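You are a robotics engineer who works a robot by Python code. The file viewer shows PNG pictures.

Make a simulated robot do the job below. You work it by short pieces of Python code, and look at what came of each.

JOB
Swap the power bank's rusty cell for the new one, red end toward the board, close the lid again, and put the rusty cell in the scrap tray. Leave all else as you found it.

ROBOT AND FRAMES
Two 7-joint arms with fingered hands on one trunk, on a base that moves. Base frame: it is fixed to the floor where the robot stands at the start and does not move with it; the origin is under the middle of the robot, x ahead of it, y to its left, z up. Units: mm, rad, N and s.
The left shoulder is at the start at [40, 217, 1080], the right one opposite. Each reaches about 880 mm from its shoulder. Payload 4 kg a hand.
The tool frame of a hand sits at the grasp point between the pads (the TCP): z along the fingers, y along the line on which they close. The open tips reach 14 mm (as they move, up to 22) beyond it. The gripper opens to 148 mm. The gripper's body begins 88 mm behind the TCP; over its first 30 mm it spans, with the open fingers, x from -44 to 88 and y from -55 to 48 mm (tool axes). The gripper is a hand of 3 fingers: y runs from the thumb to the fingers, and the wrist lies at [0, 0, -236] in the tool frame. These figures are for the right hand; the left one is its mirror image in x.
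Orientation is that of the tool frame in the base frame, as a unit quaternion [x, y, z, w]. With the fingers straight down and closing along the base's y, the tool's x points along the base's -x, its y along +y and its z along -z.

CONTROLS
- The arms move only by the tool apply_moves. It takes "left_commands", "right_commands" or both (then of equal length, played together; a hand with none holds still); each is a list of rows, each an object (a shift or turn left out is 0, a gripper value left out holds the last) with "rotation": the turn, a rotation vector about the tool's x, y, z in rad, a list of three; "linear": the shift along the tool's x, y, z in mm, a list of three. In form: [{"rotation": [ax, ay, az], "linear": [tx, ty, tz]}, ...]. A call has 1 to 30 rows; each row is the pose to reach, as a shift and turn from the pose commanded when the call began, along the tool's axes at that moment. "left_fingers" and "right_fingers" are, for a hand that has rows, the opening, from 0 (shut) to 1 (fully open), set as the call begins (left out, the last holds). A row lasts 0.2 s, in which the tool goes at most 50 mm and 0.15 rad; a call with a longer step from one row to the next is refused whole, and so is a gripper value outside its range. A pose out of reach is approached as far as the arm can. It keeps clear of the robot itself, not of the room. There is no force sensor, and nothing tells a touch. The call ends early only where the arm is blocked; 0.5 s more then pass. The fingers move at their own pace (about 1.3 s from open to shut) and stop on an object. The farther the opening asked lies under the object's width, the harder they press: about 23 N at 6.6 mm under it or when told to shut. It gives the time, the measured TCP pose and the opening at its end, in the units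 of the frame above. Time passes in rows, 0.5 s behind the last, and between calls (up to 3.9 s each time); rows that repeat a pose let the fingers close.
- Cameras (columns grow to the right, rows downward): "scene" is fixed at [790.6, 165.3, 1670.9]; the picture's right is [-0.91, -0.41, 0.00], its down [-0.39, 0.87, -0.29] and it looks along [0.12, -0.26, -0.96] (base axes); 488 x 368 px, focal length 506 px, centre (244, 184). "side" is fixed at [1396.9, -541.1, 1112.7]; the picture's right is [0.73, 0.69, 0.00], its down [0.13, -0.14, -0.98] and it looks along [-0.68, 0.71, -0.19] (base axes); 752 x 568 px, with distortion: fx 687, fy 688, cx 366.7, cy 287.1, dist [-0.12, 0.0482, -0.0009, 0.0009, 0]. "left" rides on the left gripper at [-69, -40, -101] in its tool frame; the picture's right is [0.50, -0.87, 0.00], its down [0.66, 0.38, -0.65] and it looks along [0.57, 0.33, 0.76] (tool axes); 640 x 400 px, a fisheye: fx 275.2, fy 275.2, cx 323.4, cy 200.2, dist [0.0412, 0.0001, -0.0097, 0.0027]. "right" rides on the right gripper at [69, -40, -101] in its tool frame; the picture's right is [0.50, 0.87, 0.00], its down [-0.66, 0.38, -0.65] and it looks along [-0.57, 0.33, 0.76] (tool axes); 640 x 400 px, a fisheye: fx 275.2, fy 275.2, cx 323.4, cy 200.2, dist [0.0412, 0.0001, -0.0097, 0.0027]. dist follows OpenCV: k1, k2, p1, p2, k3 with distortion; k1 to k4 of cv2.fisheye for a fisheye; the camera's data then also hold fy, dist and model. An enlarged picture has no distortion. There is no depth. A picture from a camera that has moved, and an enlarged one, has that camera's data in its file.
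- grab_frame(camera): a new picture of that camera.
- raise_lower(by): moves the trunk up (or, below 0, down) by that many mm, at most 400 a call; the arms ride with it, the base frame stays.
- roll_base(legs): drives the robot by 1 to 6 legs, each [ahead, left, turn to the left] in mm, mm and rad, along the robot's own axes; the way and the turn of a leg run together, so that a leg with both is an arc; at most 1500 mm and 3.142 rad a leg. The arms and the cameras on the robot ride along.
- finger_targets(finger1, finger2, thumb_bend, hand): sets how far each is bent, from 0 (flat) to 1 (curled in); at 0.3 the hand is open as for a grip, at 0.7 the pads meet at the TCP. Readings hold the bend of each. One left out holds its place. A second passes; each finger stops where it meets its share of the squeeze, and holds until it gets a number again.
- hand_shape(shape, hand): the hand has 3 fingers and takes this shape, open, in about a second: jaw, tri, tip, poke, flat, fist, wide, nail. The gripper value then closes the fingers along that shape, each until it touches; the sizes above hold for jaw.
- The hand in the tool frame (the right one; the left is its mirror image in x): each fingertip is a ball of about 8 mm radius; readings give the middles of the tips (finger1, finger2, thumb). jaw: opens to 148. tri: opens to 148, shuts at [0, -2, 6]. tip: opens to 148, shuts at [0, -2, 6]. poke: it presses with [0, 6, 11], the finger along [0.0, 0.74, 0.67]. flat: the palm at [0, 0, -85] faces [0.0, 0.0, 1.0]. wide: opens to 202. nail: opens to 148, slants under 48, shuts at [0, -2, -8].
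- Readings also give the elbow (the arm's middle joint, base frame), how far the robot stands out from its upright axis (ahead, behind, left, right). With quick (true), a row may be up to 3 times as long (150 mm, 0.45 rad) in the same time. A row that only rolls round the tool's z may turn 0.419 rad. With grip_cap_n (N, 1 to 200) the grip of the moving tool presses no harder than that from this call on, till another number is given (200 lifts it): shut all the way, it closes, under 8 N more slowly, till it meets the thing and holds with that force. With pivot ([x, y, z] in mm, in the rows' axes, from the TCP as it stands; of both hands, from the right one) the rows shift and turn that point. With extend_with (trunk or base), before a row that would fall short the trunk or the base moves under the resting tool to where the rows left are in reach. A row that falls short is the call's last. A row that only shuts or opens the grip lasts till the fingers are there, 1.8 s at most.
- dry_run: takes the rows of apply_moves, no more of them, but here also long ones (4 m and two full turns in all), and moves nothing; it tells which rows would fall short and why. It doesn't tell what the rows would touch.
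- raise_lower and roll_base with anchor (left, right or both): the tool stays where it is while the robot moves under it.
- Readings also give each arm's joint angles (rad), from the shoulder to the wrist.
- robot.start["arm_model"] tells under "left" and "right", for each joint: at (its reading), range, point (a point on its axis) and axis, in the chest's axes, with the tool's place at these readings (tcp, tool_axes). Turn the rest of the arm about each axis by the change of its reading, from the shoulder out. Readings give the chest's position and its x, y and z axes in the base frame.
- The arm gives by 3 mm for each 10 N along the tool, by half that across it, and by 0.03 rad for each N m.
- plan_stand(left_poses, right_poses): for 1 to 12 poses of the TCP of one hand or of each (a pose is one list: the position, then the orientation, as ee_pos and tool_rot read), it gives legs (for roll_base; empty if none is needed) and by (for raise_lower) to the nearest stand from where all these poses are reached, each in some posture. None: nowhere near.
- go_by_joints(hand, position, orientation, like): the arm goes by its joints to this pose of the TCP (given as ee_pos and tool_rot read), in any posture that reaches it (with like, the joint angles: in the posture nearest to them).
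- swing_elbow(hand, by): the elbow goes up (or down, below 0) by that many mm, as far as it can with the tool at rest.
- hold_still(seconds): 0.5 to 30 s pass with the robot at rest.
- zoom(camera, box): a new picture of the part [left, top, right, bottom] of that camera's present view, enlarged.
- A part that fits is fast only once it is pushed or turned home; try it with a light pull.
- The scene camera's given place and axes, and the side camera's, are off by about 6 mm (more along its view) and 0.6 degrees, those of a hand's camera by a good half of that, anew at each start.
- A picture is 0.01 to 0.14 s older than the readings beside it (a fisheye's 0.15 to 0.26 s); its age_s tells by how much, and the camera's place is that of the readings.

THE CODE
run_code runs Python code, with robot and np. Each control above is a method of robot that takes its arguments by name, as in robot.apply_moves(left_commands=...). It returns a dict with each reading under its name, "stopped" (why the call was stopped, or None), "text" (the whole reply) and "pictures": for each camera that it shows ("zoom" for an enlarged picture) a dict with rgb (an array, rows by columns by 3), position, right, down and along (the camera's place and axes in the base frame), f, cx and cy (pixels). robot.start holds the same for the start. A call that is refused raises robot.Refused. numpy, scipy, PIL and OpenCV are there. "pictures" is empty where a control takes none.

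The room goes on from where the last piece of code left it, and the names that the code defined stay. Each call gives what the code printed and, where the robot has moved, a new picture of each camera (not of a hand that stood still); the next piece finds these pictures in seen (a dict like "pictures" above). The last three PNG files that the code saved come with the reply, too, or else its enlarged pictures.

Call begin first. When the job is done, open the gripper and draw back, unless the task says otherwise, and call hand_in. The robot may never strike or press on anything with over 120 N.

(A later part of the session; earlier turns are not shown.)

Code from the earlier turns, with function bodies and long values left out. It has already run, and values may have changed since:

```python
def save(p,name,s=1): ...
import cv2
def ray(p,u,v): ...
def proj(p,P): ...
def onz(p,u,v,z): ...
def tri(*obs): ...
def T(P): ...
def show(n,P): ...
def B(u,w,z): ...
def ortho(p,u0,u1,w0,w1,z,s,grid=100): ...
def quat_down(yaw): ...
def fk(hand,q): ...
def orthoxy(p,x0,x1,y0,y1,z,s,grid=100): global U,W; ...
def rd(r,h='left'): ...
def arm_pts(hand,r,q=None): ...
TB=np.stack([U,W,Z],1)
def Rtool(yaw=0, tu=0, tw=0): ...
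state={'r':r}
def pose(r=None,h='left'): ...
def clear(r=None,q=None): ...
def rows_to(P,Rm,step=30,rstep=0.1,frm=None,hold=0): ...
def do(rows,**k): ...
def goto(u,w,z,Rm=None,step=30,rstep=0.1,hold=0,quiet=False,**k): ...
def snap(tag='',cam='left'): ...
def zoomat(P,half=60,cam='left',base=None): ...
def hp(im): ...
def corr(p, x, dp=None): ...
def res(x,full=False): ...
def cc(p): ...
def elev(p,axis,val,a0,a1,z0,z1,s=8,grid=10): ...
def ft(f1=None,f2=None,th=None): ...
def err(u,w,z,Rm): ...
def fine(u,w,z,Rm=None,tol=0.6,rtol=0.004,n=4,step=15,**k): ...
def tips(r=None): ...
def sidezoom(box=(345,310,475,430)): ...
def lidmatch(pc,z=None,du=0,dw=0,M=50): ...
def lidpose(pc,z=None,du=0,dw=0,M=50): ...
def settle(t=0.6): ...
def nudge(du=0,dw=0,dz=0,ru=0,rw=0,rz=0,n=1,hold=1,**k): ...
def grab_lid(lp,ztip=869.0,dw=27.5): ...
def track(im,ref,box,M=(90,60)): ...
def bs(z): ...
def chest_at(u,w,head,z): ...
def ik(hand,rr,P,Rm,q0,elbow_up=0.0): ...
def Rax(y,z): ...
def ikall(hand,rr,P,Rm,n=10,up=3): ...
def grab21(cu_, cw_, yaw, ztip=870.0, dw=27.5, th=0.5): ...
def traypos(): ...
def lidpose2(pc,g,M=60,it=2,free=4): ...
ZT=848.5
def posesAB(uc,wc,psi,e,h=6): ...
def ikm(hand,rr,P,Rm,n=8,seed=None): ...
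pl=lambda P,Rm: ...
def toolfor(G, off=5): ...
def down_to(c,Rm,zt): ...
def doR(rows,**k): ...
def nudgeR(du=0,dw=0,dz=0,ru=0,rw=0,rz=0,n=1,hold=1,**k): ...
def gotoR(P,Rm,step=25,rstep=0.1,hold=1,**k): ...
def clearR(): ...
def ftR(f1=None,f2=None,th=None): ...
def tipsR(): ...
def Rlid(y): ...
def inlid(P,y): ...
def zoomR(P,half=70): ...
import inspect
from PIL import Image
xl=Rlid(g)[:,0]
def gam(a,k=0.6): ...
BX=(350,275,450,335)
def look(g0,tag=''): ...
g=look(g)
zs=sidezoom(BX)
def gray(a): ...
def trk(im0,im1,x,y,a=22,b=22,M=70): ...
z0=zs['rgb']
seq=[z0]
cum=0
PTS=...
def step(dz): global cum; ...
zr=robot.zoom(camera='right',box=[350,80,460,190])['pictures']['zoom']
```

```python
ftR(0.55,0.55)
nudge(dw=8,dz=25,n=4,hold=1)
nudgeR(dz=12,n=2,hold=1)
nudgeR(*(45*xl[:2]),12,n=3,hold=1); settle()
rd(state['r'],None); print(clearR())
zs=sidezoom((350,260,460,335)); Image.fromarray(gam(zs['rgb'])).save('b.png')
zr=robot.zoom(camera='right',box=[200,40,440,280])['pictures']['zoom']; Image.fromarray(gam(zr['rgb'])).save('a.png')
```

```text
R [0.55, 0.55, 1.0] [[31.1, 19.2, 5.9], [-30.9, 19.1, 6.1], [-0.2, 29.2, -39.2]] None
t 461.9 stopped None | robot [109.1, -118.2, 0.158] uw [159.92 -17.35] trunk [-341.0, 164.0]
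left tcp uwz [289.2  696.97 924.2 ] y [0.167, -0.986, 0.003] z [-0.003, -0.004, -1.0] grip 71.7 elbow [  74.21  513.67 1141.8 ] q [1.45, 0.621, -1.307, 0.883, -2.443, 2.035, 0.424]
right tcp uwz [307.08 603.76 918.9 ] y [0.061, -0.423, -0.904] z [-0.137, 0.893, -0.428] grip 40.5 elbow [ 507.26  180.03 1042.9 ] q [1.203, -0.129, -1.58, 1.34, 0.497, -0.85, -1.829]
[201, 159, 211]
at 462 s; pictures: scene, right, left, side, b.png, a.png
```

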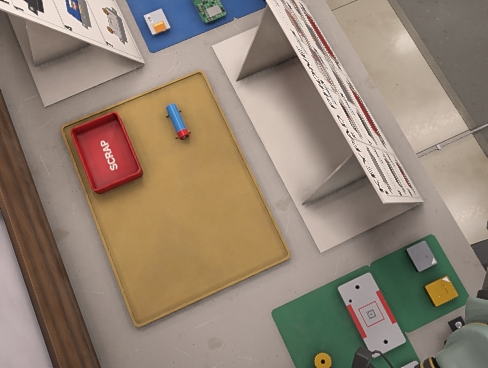

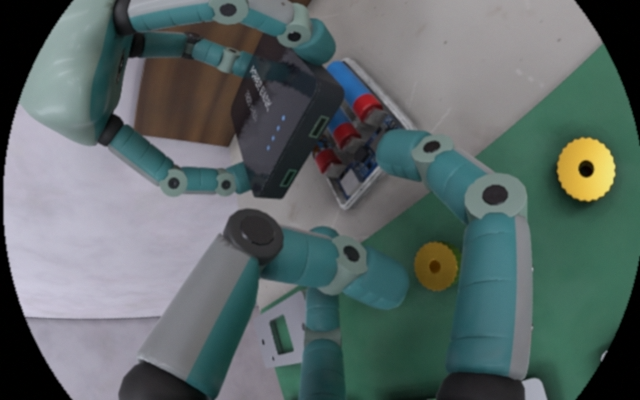

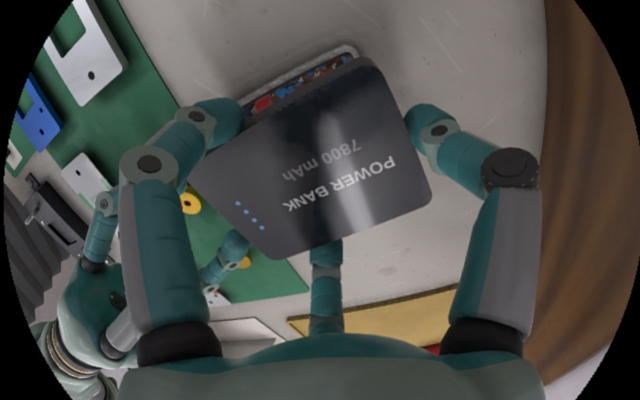

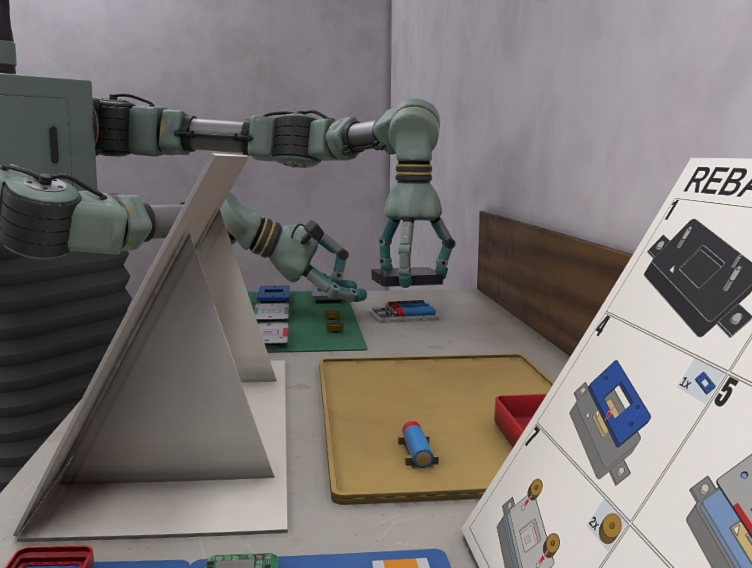

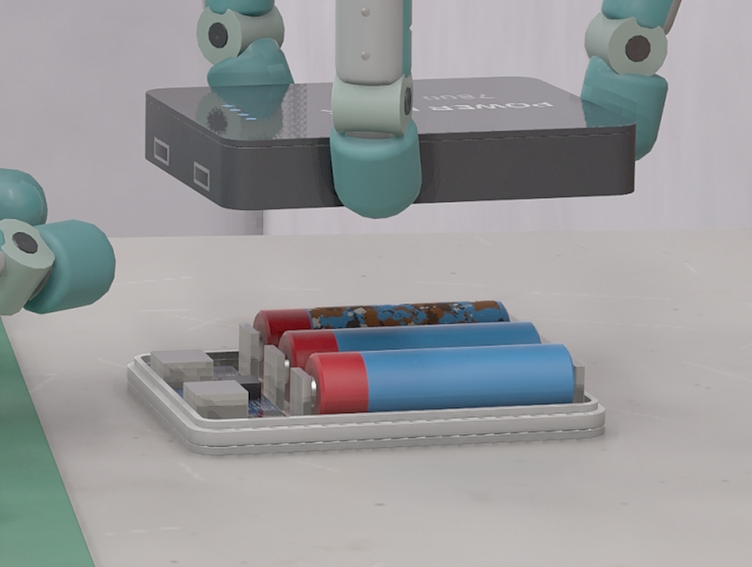

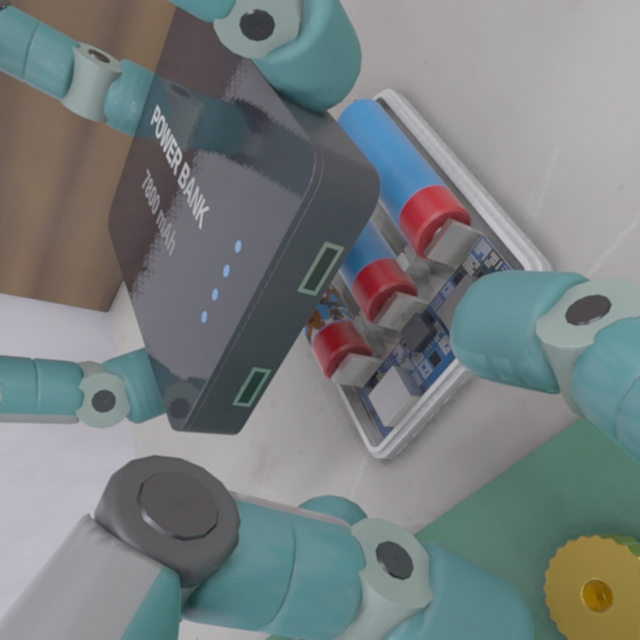

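```python
P,Rm=pose()
for (u,w,z_) in [(430,690,872),(420,670,872),(150,720,872),(150,760,872),(170,780,872)]:
    r=robot.dry_run(left_commands=rows_to(B(u,w,z_),Rm,40))
    print(u,w,r['text'][:300].replace('\n',' | '))
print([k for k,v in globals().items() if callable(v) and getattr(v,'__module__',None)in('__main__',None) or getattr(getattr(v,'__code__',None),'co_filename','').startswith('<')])
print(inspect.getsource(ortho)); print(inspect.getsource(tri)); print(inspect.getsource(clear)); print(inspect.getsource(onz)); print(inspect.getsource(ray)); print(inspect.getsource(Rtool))
p=cc(snap('lidoff'))
o=ortho(p,60,520,560,880,ZT,2,50) if False else None
```

```text
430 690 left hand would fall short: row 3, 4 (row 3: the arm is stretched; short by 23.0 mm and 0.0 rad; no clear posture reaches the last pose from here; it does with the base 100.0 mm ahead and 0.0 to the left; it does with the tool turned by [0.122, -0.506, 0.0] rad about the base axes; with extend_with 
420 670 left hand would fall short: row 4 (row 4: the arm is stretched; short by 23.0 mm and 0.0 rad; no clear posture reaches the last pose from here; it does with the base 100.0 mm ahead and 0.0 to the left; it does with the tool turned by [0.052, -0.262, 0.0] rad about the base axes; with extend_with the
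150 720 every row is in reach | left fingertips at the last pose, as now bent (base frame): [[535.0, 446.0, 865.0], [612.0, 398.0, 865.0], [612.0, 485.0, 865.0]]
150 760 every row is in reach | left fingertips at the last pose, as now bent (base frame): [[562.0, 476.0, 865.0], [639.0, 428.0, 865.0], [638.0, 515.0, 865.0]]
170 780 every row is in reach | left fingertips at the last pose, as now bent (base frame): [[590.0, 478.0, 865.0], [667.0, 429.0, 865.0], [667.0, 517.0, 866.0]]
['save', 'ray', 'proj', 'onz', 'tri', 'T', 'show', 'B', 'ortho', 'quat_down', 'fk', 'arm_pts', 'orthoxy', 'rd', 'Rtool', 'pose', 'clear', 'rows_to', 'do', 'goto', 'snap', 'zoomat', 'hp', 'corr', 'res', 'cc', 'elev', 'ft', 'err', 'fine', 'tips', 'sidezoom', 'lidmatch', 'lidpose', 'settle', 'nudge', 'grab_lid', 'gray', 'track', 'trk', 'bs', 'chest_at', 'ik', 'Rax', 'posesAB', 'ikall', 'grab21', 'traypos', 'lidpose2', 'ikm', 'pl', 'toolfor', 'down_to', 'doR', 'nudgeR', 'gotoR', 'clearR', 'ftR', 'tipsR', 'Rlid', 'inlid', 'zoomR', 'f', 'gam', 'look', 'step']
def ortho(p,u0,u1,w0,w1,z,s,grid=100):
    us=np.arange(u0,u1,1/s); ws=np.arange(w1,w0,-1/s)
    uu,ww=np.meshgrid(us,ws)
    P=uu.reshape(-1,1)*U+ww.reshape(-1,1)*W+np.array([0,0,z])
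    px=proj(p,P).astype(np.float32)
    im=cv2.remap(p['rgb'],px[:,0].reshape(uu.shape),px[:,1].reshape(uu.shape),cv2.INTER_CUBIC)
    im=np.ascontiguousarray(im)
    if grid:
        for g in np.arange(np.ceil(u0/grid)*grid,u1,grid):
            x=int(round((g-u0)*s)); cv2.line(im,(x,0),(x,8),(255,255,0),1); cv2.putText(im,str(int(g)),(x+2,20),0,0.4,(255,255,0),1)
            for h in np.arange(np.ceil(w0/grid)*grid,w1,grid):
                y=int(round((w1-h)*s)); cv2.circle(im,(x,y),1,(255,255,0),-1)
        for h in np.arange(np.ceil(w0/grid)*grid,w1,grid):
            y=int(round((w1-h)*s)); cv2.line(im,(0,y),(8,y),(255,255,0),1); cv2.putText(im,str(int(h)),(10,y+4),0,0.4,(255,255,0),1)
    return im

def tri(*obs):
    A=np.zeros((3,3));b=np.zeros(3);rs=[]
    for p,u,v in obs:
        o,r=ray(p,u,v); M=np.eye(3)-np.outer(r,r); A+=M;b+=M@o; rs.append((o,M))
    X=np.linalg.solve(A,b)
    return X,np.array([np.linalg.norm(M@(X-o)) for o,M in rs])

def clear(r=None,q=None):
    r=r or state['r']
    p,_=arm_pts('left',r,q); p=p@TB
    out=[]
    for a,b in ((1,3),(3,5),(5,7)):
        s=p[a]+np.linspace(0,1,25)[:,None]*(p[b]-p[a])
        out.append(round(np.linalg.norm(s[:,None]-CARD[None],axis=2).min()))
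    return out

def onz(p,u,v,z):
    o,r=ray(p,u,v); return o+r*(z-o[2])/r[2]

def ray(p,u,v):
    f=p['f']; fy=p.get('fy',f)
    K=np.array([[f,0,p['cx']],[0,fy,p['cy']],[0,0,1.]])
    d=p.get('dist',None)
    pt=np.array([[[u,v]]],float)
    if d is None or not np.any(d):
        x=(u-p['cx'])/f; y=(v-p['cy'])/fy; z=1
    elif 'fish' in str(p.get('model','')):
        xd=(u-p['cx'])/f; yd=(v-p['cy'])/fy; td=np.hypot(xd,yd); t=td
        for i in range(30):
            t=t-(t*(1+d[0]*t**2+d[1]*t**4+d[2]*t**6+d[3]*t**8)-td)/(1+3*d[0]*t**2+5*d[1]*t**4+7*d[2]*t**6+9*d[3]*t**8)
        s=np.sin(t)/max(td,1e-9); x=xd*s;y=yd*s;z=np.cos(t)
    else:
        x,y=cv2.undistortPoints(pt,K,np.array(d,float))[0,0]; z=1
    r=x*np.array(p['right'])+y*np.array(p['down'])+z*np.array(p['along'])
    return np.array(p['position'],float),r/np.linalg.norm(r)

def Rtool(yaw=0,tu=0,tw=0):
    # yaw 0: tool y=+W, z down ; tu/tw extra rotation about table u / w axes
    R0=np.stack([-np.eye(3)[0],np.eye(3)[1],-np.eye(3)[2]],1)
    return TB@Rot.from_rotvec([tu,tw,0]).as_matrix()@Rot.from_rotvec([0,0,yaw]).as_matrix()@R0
at 466 s; pictures: scene, side
```

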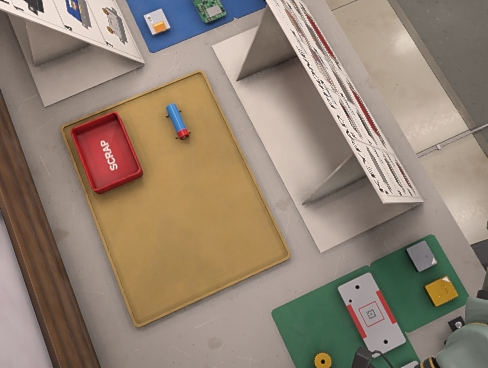

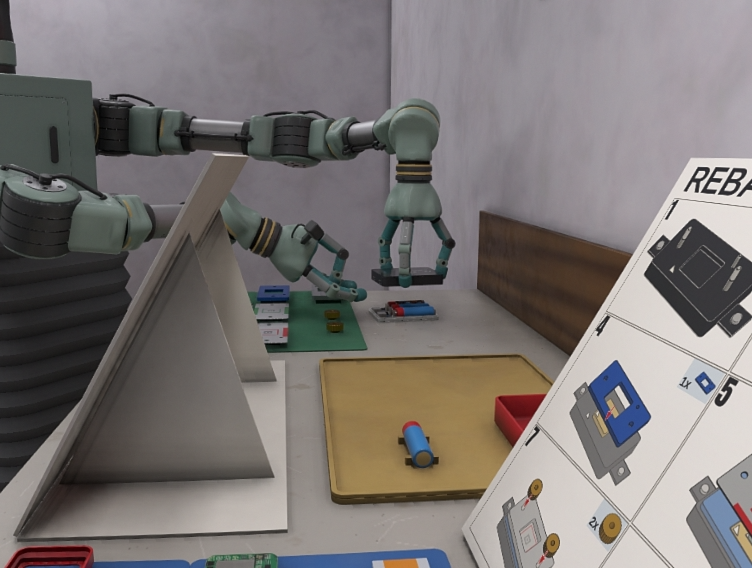

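```python
P,RmL=pose()
goto(225,720,950,RmL,step=20,hold=1); settle()
p=cc(snap('lidoff2'))
goto(165,752,930,RmL,step=20,hold=1); settle()
p2=cc(snap('lidoff3'))
Image.fromarray(np.hstack([ortho(p,40,420,580,880,ZT,1.5,50),ortho(p2,40,420,580,880,ZT,1.5,50)])).save('a.png')
```

```text
t 471.4 stopped None | robot [109.1, -118.2, 0.158] uw [159.92 -17.35] trunk [-341.0, 164.0]
left tcp uwz [223.72 718.94 950.9 ] y [0.165, -0.986, 0.003] z [-0.003, -0.004, -1.0] grip 71.7 elbow [  29.49  519.91 1156.  ] q [1.504, 0.75, -1.346, 0.915, -2.416, 2.075, 0.311]
clear [516, 425, 419]
t 473.3 stopped None | robot [109.1, -118.2, 0.158] uw [159.92 -17.35] trunk [-341.0, 164.0]
left tcp uwz [167.38 752.34 931.1 ] y [0.168, -0.986, 0.002] z [-0.001, -0.003, -1.0] grip 71.6 elbow [  17.32  520.17 1147.8 ] q [1.478, 0.791, -1.351, 0.763, -2.381, 1.998, 0.164]
clear [529, 484, 484]
at 474 s; pictures: scene, left, side, a.png
```

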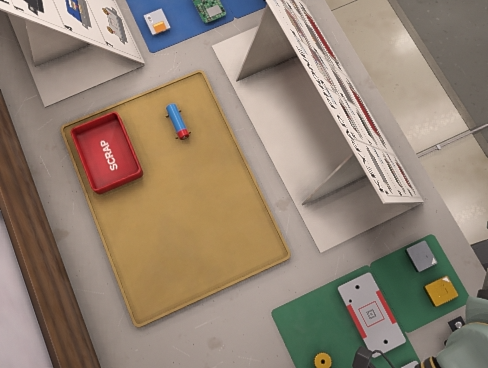

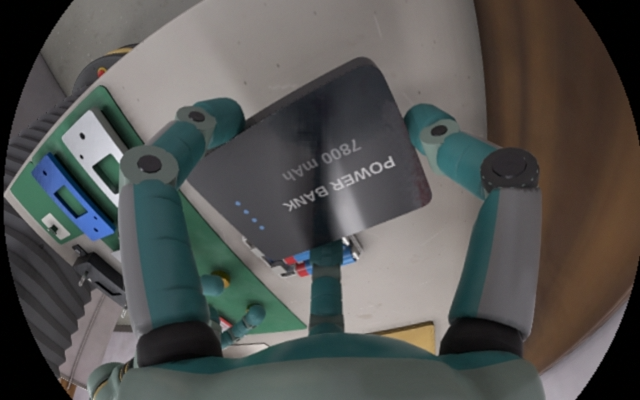

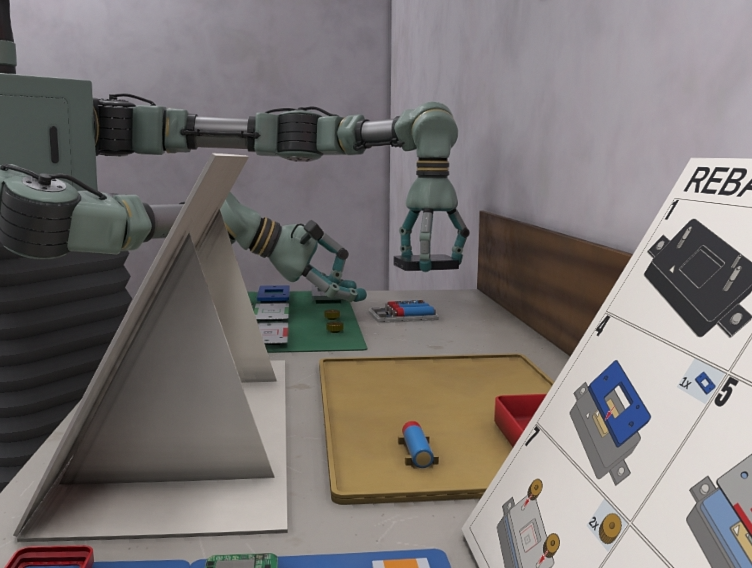

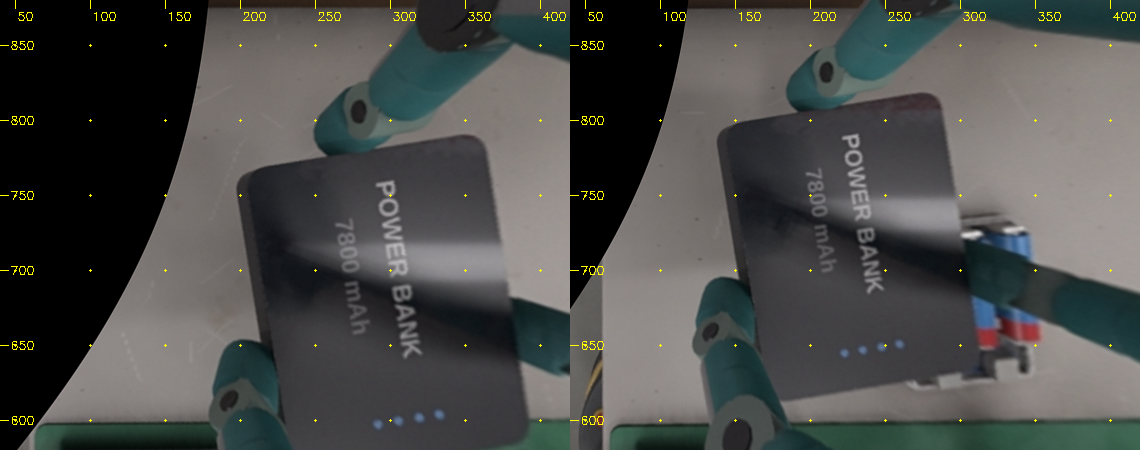

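```python
goto(160,750,885,RmL,step=15,hold=2); settle()
z=zoomat(B(161,742,885),75); gl=lidpose2(cc(z),(161,742,885,np.radians(-80.5)),free=6)
print(inlid(tips(),gl), T(pose()[0]))
dz=(ZT+16.8+2.5)-gl[2]
nudge(dz=dz,n=4,hold=2); settle()
z=zoomat(B(161,742,868),75); gl=lidpose2(cc(z),(161,742,868,np.radians(-80.5)),free=6)
print(inlid(tips(),gl), T(pose()[0]))
zs=sidezoom((385,275,475,325)); Image.fromarray(gam(zs['rgb'])).save('b.png')
```

```text
t 479.1 stopped None | robot [109.1, -118.2, 0.158] uw [159.92 -17.35] trunk [-341.0, 164.0]
left tcp uwz [159.84 750.94 884.1 ] y [0.168, -0.986, 0.001] z [-0.004, -0.002, -1.0] grip 71.6 elbow [  11.87  516.08 1119.5 ] q [1.346, 0.798, -1.236, 0.777, -2.419, 1.925, 0.194]
clear [532, 486, 489]
lid [161.95 739.78 884.46] yaw deg -80.72 tilt [0. 0.] 5 0.02
[[ 14.35 -45.26  -8.  ]
 [ 14.23  45.94  -8.08]
 [-59.85  -0.57  -7.93]] [159.91 750.86 884.1 ]
lid [161.94 739.78 868.46] yaw deg -80.82 tilt [-0.  0.] 5 0.02
[[ 15.35 -46.89 -10.12]
 [ 15.07  44.32 -10.18]
 [-58.94  -2.32 -10.  ]] [158.41 749.69 866.  ]
at 483 s; pictures: scene, left, side, b.png
```

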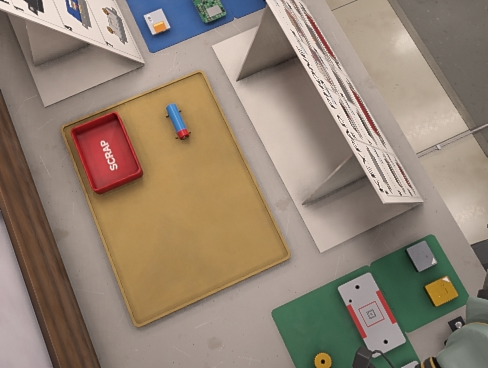

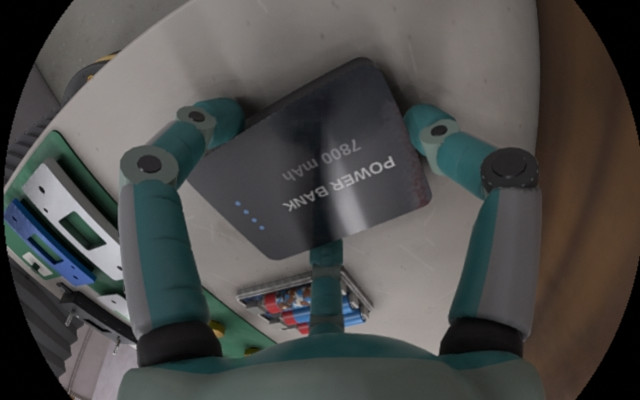

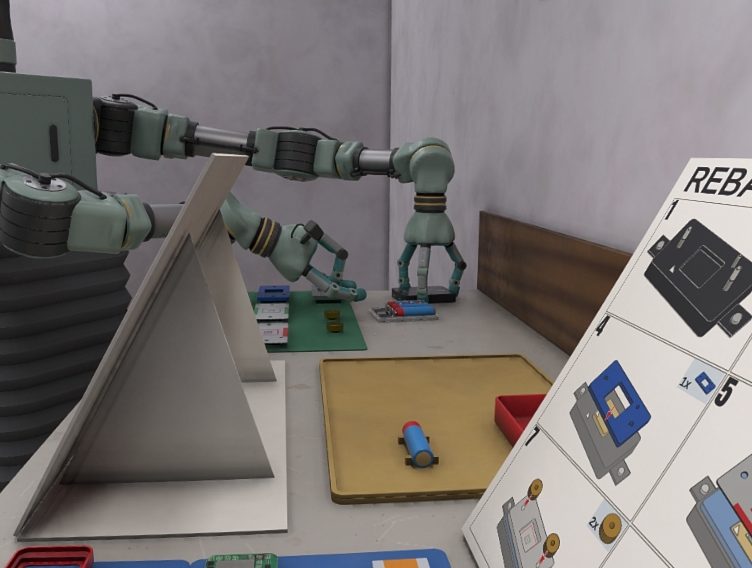

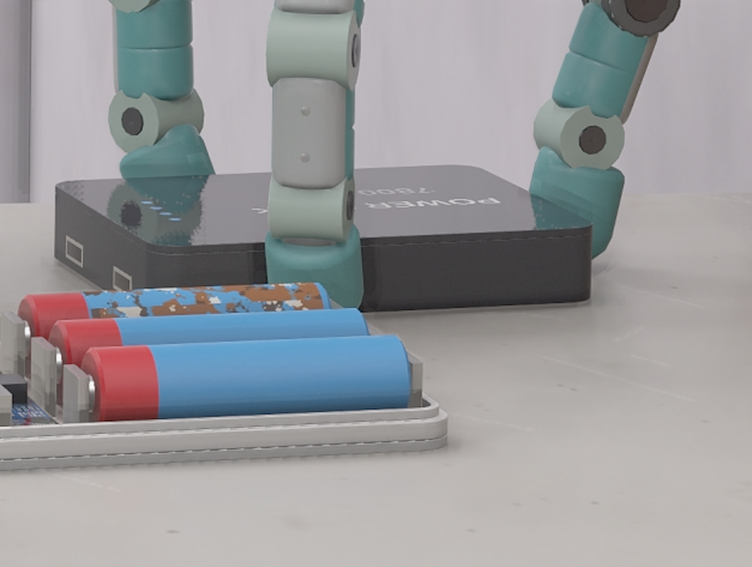

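```python
nudge(dz=-2.5,n=1,hold=2); settle()
z=zoomat(B(161,742,866),75); gl=lidpose2(cc(z),(161,742,866,np.radians(-80.5)),free=6)
print(T(pose()[0]))
ft(0.38,0.38,0.38); settle(0.5)
nudge(dz=35,n=4,hold=1); settle()
z=zoomat(B(161,742,866),75); GL=lidpose2(cc(z),(161,742,865.3,np.radians(-80.5)),free=4)
goto(270,690,925,RmL,step=25,hold=2); settle()
z1=cc(zoomat(B(290,680,860),65))
Image.fromarray(gam(z1['rgb'],0.8)).save('a.png')
Image.fromarray(gam(ortho(z1,230,360,615,745,ZT+11.7,6,10),0.8)).save('b.png')
```

```text
lid [161.38 740.6  868.16] yaw deg -80.81 tilt [-0.  0.] 5 0.02
[160.09 750.35 865.6 ]
[0.38, 0.38, 0.37] [[-57.9, 33.7, 6.5], [59.1, 33.7, 5.9], [-0.1, -66.7, 5.4]] 102.0 None
lid [160.94 739.86 866.44] yaw deg -80.95 tilt [0. 0.] 5 0.1
t 494.3 stopped None | robot [109.1, -118.2, 0.158] uw [159.92 -17.35] trunk [-341.0, 164.0]
left tcp uwz [271.2  690.83 924.3 ] y [0.168, -0.986, 0.001] z [-0.004, -0.002, -1.0] grip 101.9 elbow [  47.94  515.04 1136.  ] q [1.422, 0.695, -1.285, 1.009, -2.454, 2.054, 0.463]
clear [497, 367, 365]
at 495 s; pictures: scene, left, side, a.png, b.png
```

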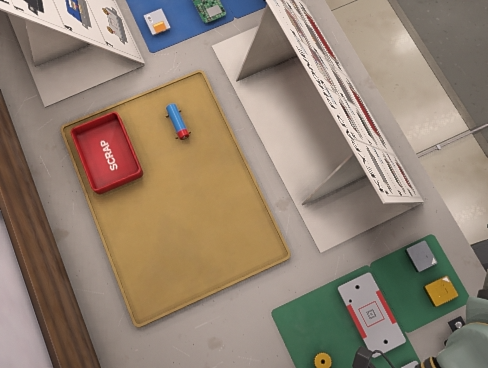

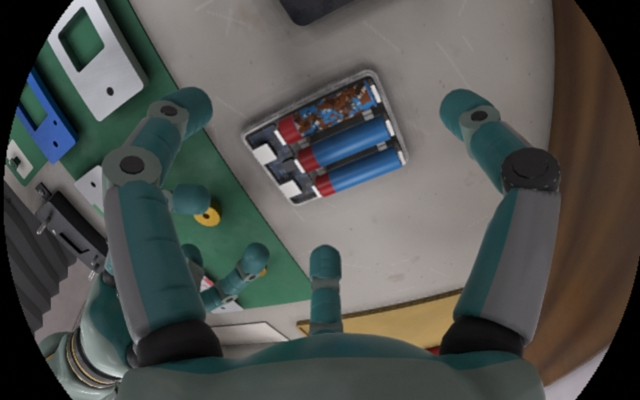

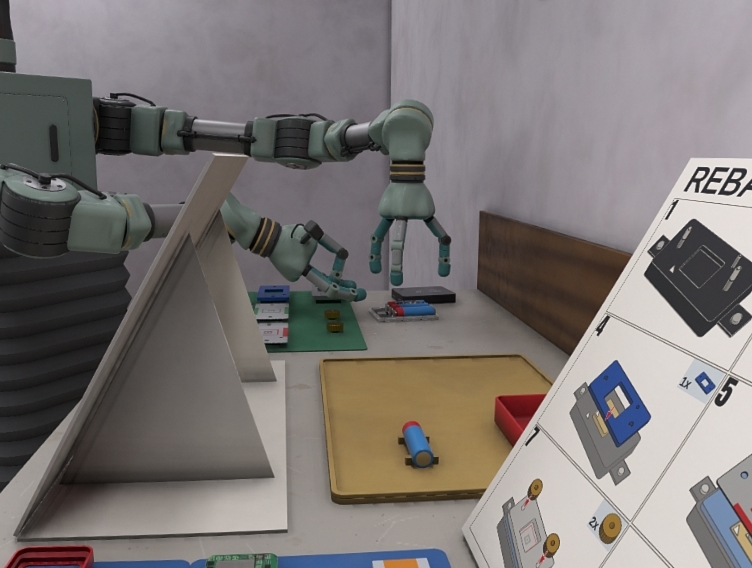

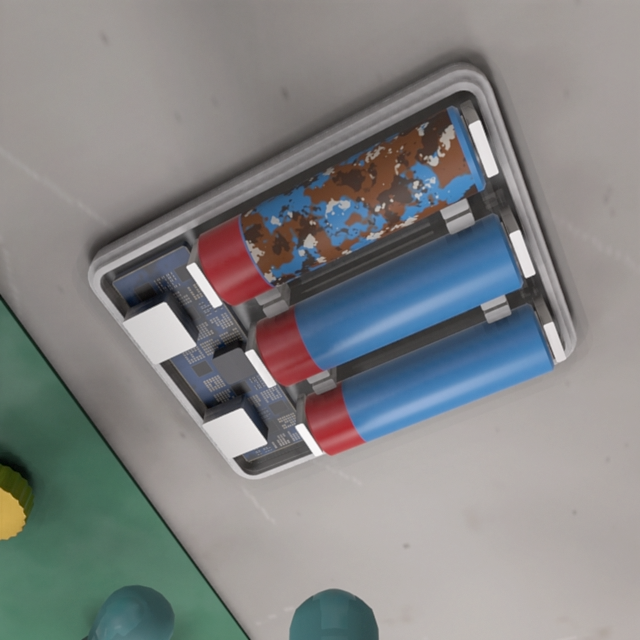

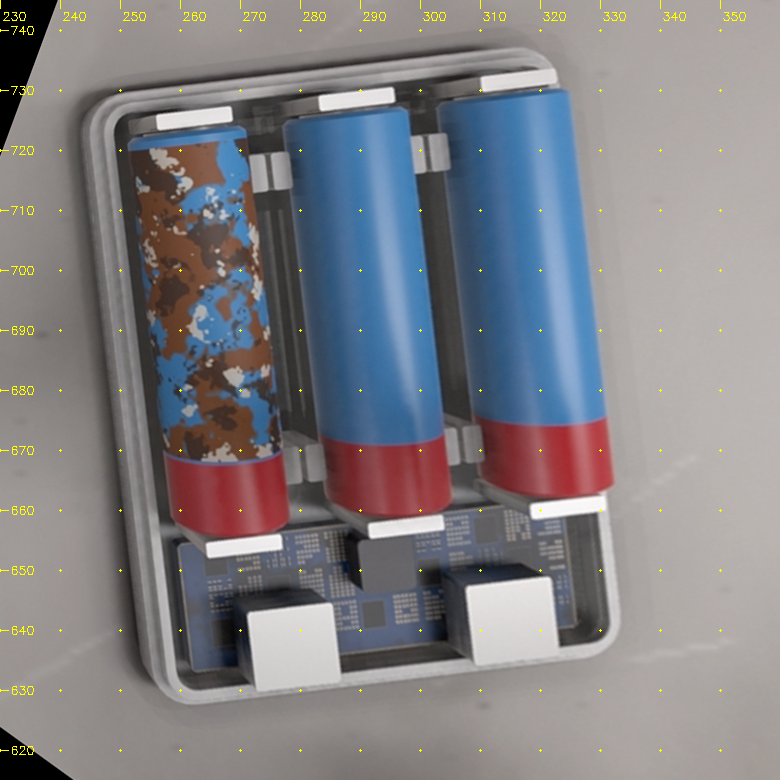

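```python
ft(0.58,0.58,0.58)
nudgeR(*(15*xl[:2]),0,n=1,hold=1)
YC=np.radians(95.3)
goto(264,695,925,Rtool(YC),step=25,rstep=0.15,hold=2); settle()
z2=cc(zoomat(B(288,683,860),65))
Image.fromarray(gam(z2['rgb'],0.8)).save('a.png')
Image.fromarray(gam(ortho(z2,230,360,615,745,ZT+11.7,6,10),0.8)).save('b.png')
```

```text
[0.57, 0.57, 0.57] [[-28.3, 16.0, 6.1], [28.4, 15.6, 6.1], [0.0, -32.2, 5.8]] 41.0 None
t 503.4 stopped None | robot [109.1, -118.2, 0.158] uw [159.92 -17.35] trunk [-341.0, 164.0]
left tcp uwz [265.73 694.81 926.5 ] y [-0.996, -0.089, 0.005] z [-0.004, -0.009, -1.0] grip 40.3 elbow [  47.05  518.64 1160.1 ] q [1.546, 0.705, -1.538, 0.976, -2.208, 1.923, -1.136]
clear [500, 375, 373]
at 504 s; pictures: scene, right, left, side, a.png, b.png
```

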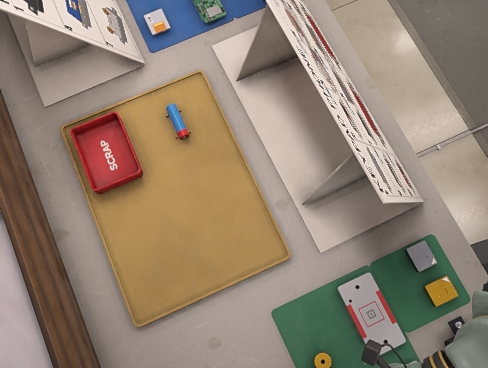

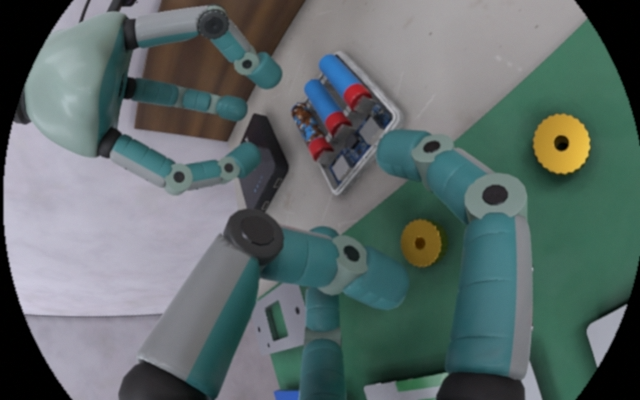

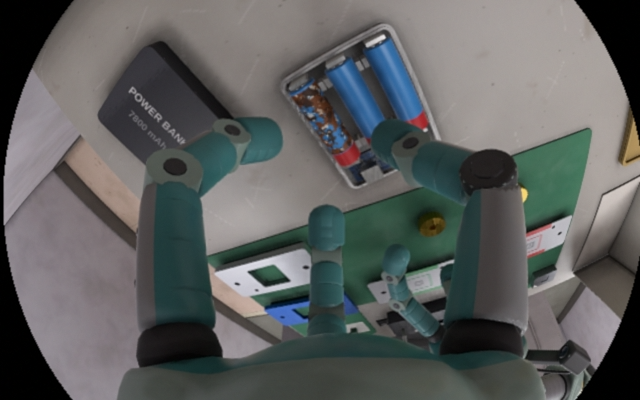

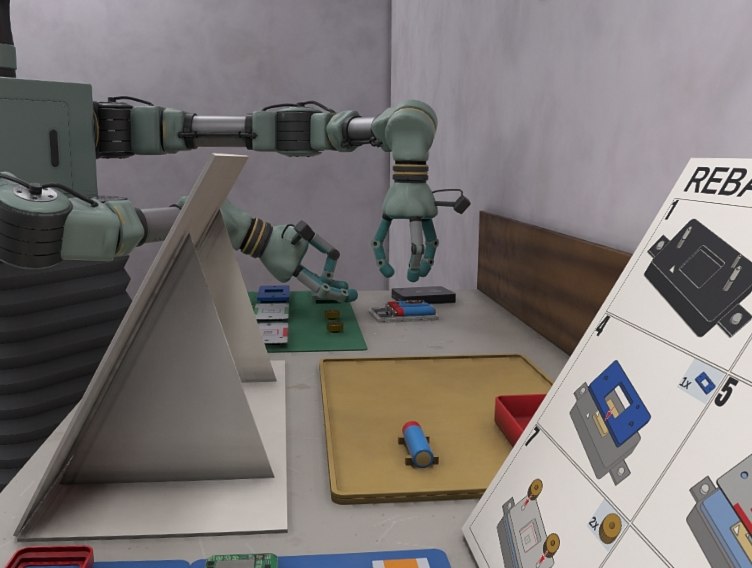

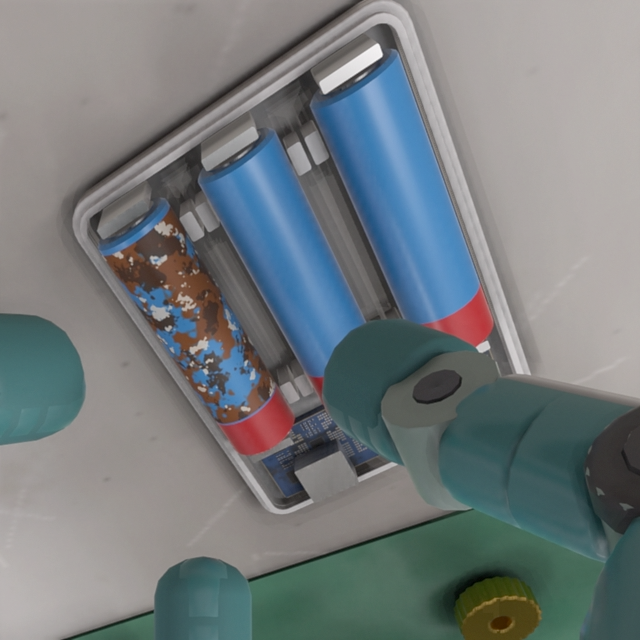

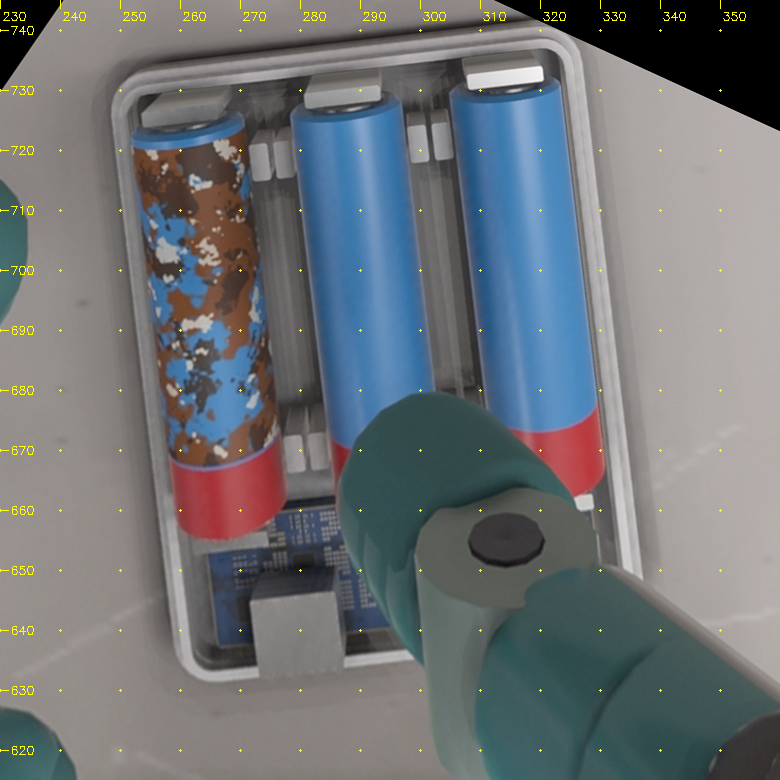

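```python
def triO(*obs):
    o=[(p,*proj(p,B(u,w,z))[0]) for p,u,w,z in obs]; X,e=tri(*o); return T(X),e
zz=ZT+11.7
for a,b in [((262.3,725.5),(259.8,725.7)),((289.4,728.7),(287,729)),((316.4,731.8),(314,732.5)),((270.6,654.1),(268.2,654.5)),((275,716.3),(275.3,718.3)),((301.7,719.6),(301.5,722.3)),((280.6,668),(280.8,669.7))]:
    print(triO((z1,*a,zz),(z2,*b,zz)))
yb=np.radians(-83.6); ex=np.array([np.cos(yb),np.sin(yb),0]); ey=np.array([-np.sin(yb),np.cos(yb),0]); ez=np.array([0,0,1.])
CR=np.array([264.9,692,861.0])   # rusty cell centre; ex -> board, ey -> +u
pit=np.radians(30)
zR=-ex*np.cos(pit)-ez*np.sin(pit); yR=ex*np.sin(pit)-ez*np.cos(pit)
RR=TB@np.stack([np.cross(yR,zR),yR,zR],1)
ftR(0.655,0.655)
tipmid=CR+ey*38.3+ex*26+ez*(9.2+8)
PR=tipmid-8.5*yR-6*zR
print(PR)
print(robot.dry_run(right_commands=rows_to(B(*(PR+[0,0,12])),RR,frm=pose(h='right')))['text'][:300])
```

```text
(array([260.78, 725.87, 863.32]), array([0.65, 0.65]))
(array([287.48, 729.03, 863.07]), array([0.67, 0.67]))
(array([314.16, 732.25, 862.68]), array([0.83, 0.83]))
(array([268.94, 655.76, 863.16]), array([0.64, 0.64]))
(array([275.44, 717.02, 858.28]), array([0.78, 0.78]))
(array([302.13, 720.69, 858.32]), array([1.19, 1.19]))
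(array([280.94, 668.19, 858.69]), array([0.62, 0.62]))
R [0.64, 0.64, 1.0] [[14.8, 8.3, 6.4], [-15.6, 9.0, 6.3], [0.1, 29.1, -39.5]] None
[305.96 669.49 888.56]
every row is in reach
right fingertips at the last pose, as now bent (base frame): [[684.0, 295.0, 889.0], [658.0, 313.0, 889.0], [643.0, 263.0, 895.0]]
at 509 s; pictures: scene, right, side
```

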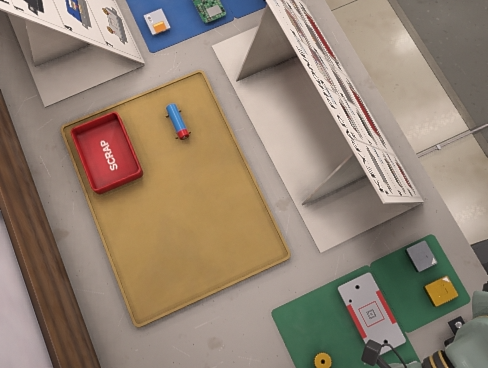

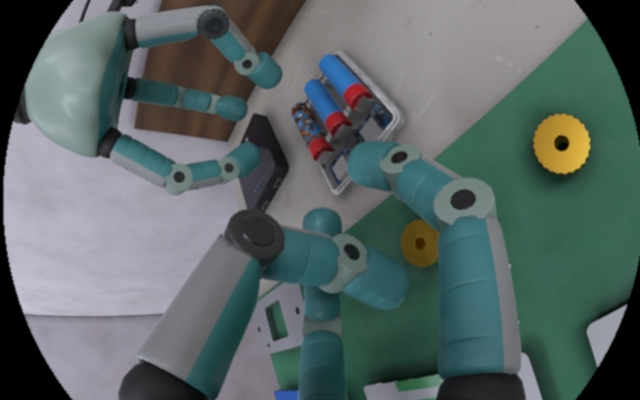

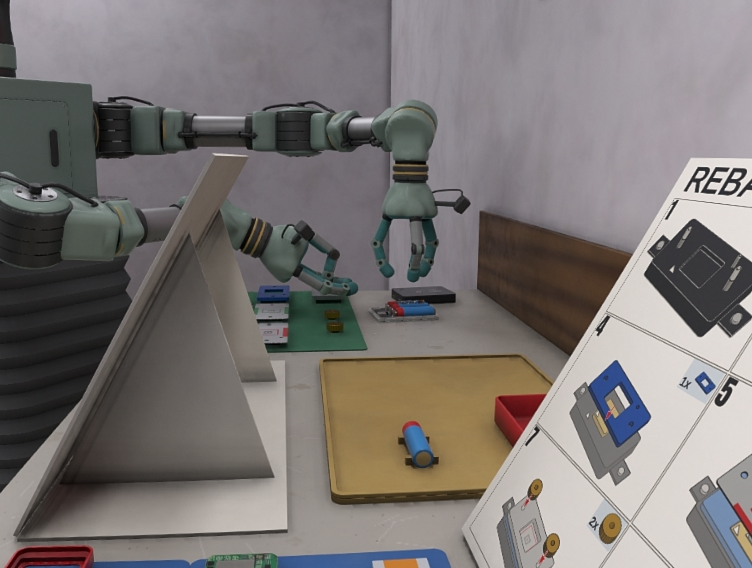

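```python
yb=np.radians(-83.3); ex=np.array([np.cos(yb),np.sin(yb),0]); ey=np.array([-np.sin(yb),np.cos(yb),0])
CR=np.array([264.9,690.9,861.0]); PITCH=26.85
ph=np.radians(14)
yL=-ey*np.cos(ph)-ez*np.sin(ph); zL=ey*np.sin(ph)-ez*np.cos(ph)
RC=TB@np.stack([np.cross(yL,zL),yL,zL],1)
ft(0.60,0.60,0.65); settle(0.5); print(state['r']['left_fingertips'])
rt=-state['r']['left_fingertips'][2][1]
thumbP=CR+ey*PITCH/2+ez*9.0-ex*2
PL=thumbP+rt*yL-6*zL
print('PL',PL)
goto(*(PL+[0,0,22]),RC,step=15,rstep=0.08,hold=2); settle()
zR=-ex*np.cos(pit)-ez*np.sin(pit); yR=ex*np.sin(pit)-ez*np.cos(pit)
RR=TB@np.stack([np.cross(yR,zR),yR,zR],1)
tipmid=CR+ey*(1.5*PITCH+1)+ex*25+ez*(9.2+8)
PR=tipmid-8.6*yR-6.3*zR
gotoR(B(*(PR+[0,0,12])),RR,step=15,hold=2); settle()
print(tips(),tipsR())
BX=(345,270,445,335)
zs=sidezoom(BX); Image.fromarray(gam(zs['rgb'],0.8)).save('b.png')
z3=cc(zoomat(B(275,685,870),65)); Image.fromarray(gam(z3['rgb'],0.8)).save('a.png')
```

```text
[0.6, 0.6, 0.65] [[-23.0, 12.1, 6.4], [22.7, 12.9, 6.1], [0.1, -17.2, 6.2]] 22.7 None
[[-23.0, 12.1, 6.4], [22.7, 12.9, 6.1], [0.1, -17.2, 6.2]]
PL [259.98 692.34 871.66]
t 515.6 stopped None | robot [109.1, -118.2, 0.158] uw [159.92 -17.35] trunk [-335.0, 170.0]
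left tcp uwz [260.11 693.5  892.1 ] y [-0.963, -0.104, -0.247] z [0.245, 0.032, -0.969] grip 22.7 elbow [ -21.71  512.27 1116.9 ] q [1.347, 0.885, -1.319, 1.204, -2.103, 1.632, -0.965]
clear [555, 418, 410]
t 518.7 stopped None | robot [109.1, -118.2, 0.158] uw [159.92 -17.35] trunk [-335.0, 170.0]
right tcp uwz [307.66 670.48 901.1 ] y [0.061, -0.496, -0.866] z [-0.105, 0.86, -0.5] grip 35.8 elbow [ 437.28  219.17 1075.4 ] q [1.293, -0.356, -1.669, 0.833, 0.771, -0.6, -2.093]
clearR [209, 171, 225]
[[247.39 715.32 883.04]
 [251.5  669.8  882.88]
 [278.07 695.39 890.34]] [[322.12 673.74 890.52]
 [292.87 669.1  890.07]
 [313.62 622.17 895.44]]
at 520 s; pictures: scene, right, left, side, b.png, a.png
```

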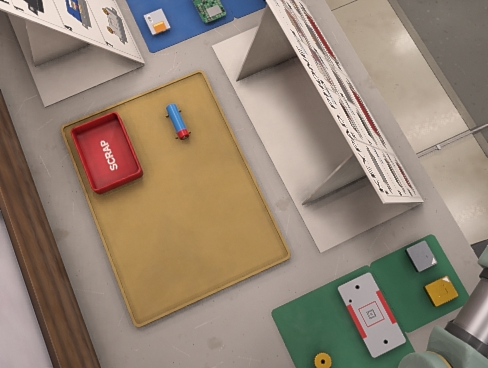

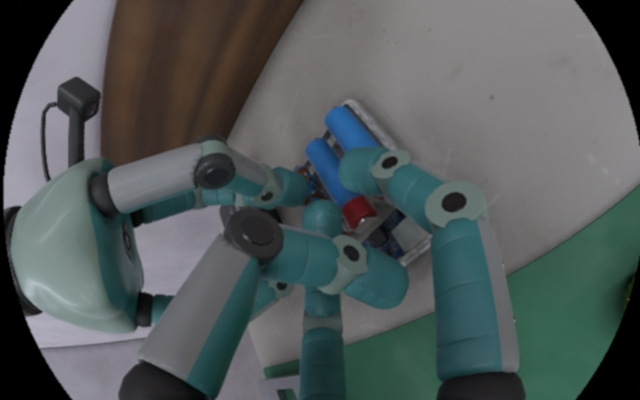

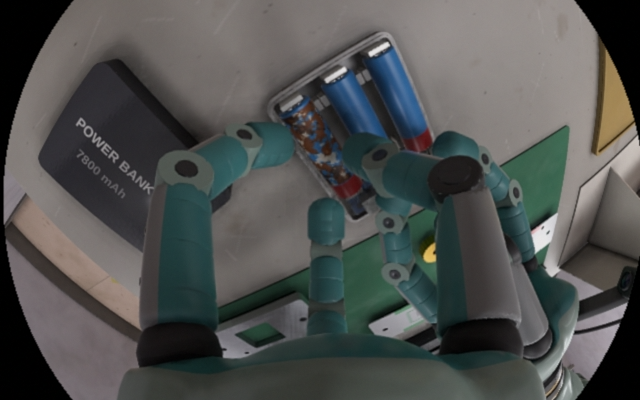

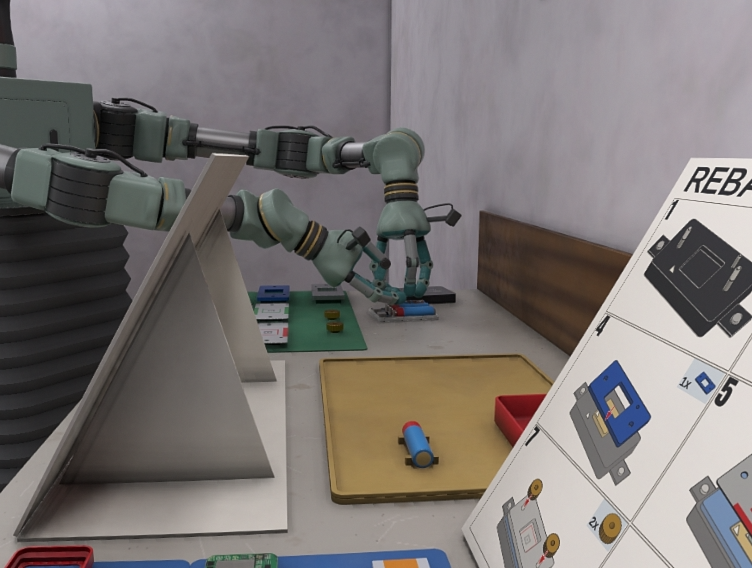

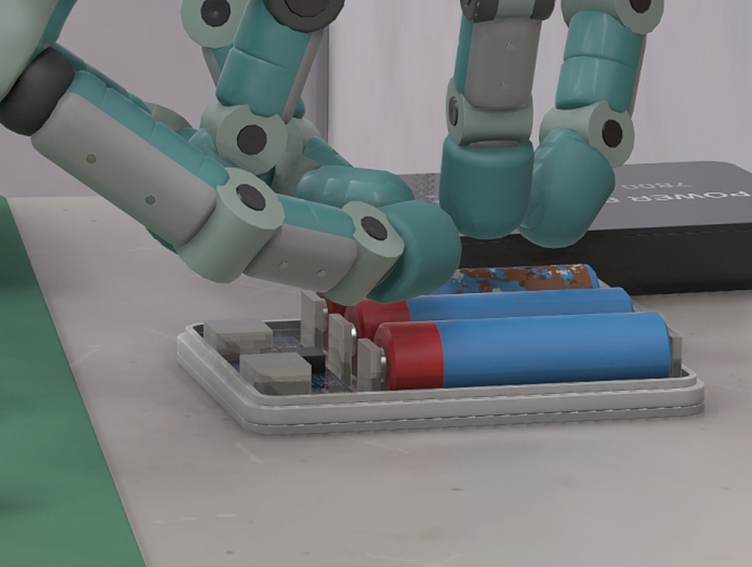

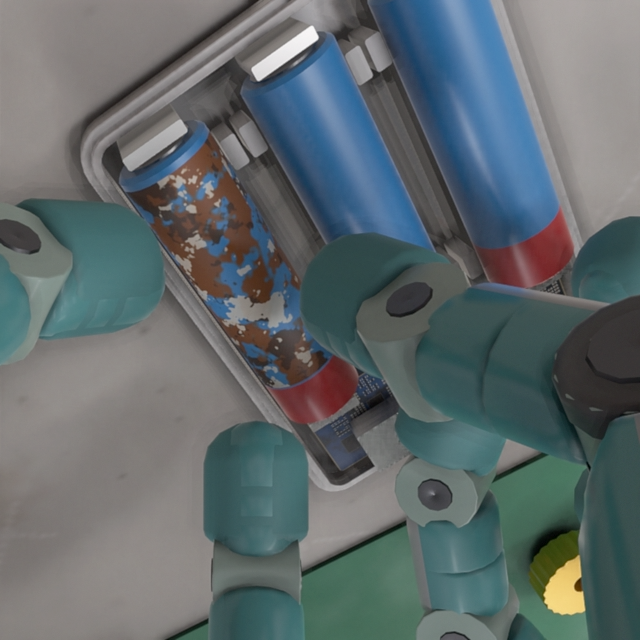

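```python
z0=zs['rgb']
PT=dict(tip=(420,250,35,40),j=(372,228,18,18),j2=(250,198,18,18),rb=(40,105,30,30),base=(685,390,22,22),baseU=(240,410,30,22))
cum=0
for dz in (-4,-3,-3):
    nudgeR(dz=dz,n=1,hold=1); cum+=dz
    zs=sidezoom(BX); print(cum,{k:trk(z0,zs['rgb'],*v) for k,v in PT.items()},state['r']['right_ee_pos'][2],state['r']['right_bend'])
Image.fromarray(gam(zs['rgb'],0.8)).save('b.png')
```

```text
-4 {'tip': (0.2, -4.0, 0.96), 'j': (0.2, -4.0, 0.99), 'j2': (0.2, -4.0, 0.99), 'rb': (0.2, -4.0, 0.99), 'base': (0.0, 0.0, 1.0), 'baseU': (0.0, 0.0, 0.99)} 897.0 [0.65, 0.65, 1.0]
-7 {'tip': (-0.2, -7.3, 0.98), 'j': (-0.2, -7.3, 0.99), 'j2': (-0.2, -7.5, 0.99), 'rb': (0.0, -7.5, 1.0), 'base': (0.0, 0.0, 1.0), 'baseU': (0.0, 0.0, 0.98)} 894.2 [0.65, 0.65, 1.0]
-10 {'tip': (-0.2, -10.3, 0.96), 'j': (-0.2, -10.3, 0.99), 'j2': (-0.2, -10.6, 0.99), 'rb': (0.0, -10.6, 1.0), 'base': (0.0, 0.0, 1.0), 'baseU': (0.0, 0.0, 0.96)} 890.4 [0.65, 0.65, 1.0]
at 526 s; pictures: scene, right, side, b.png
```

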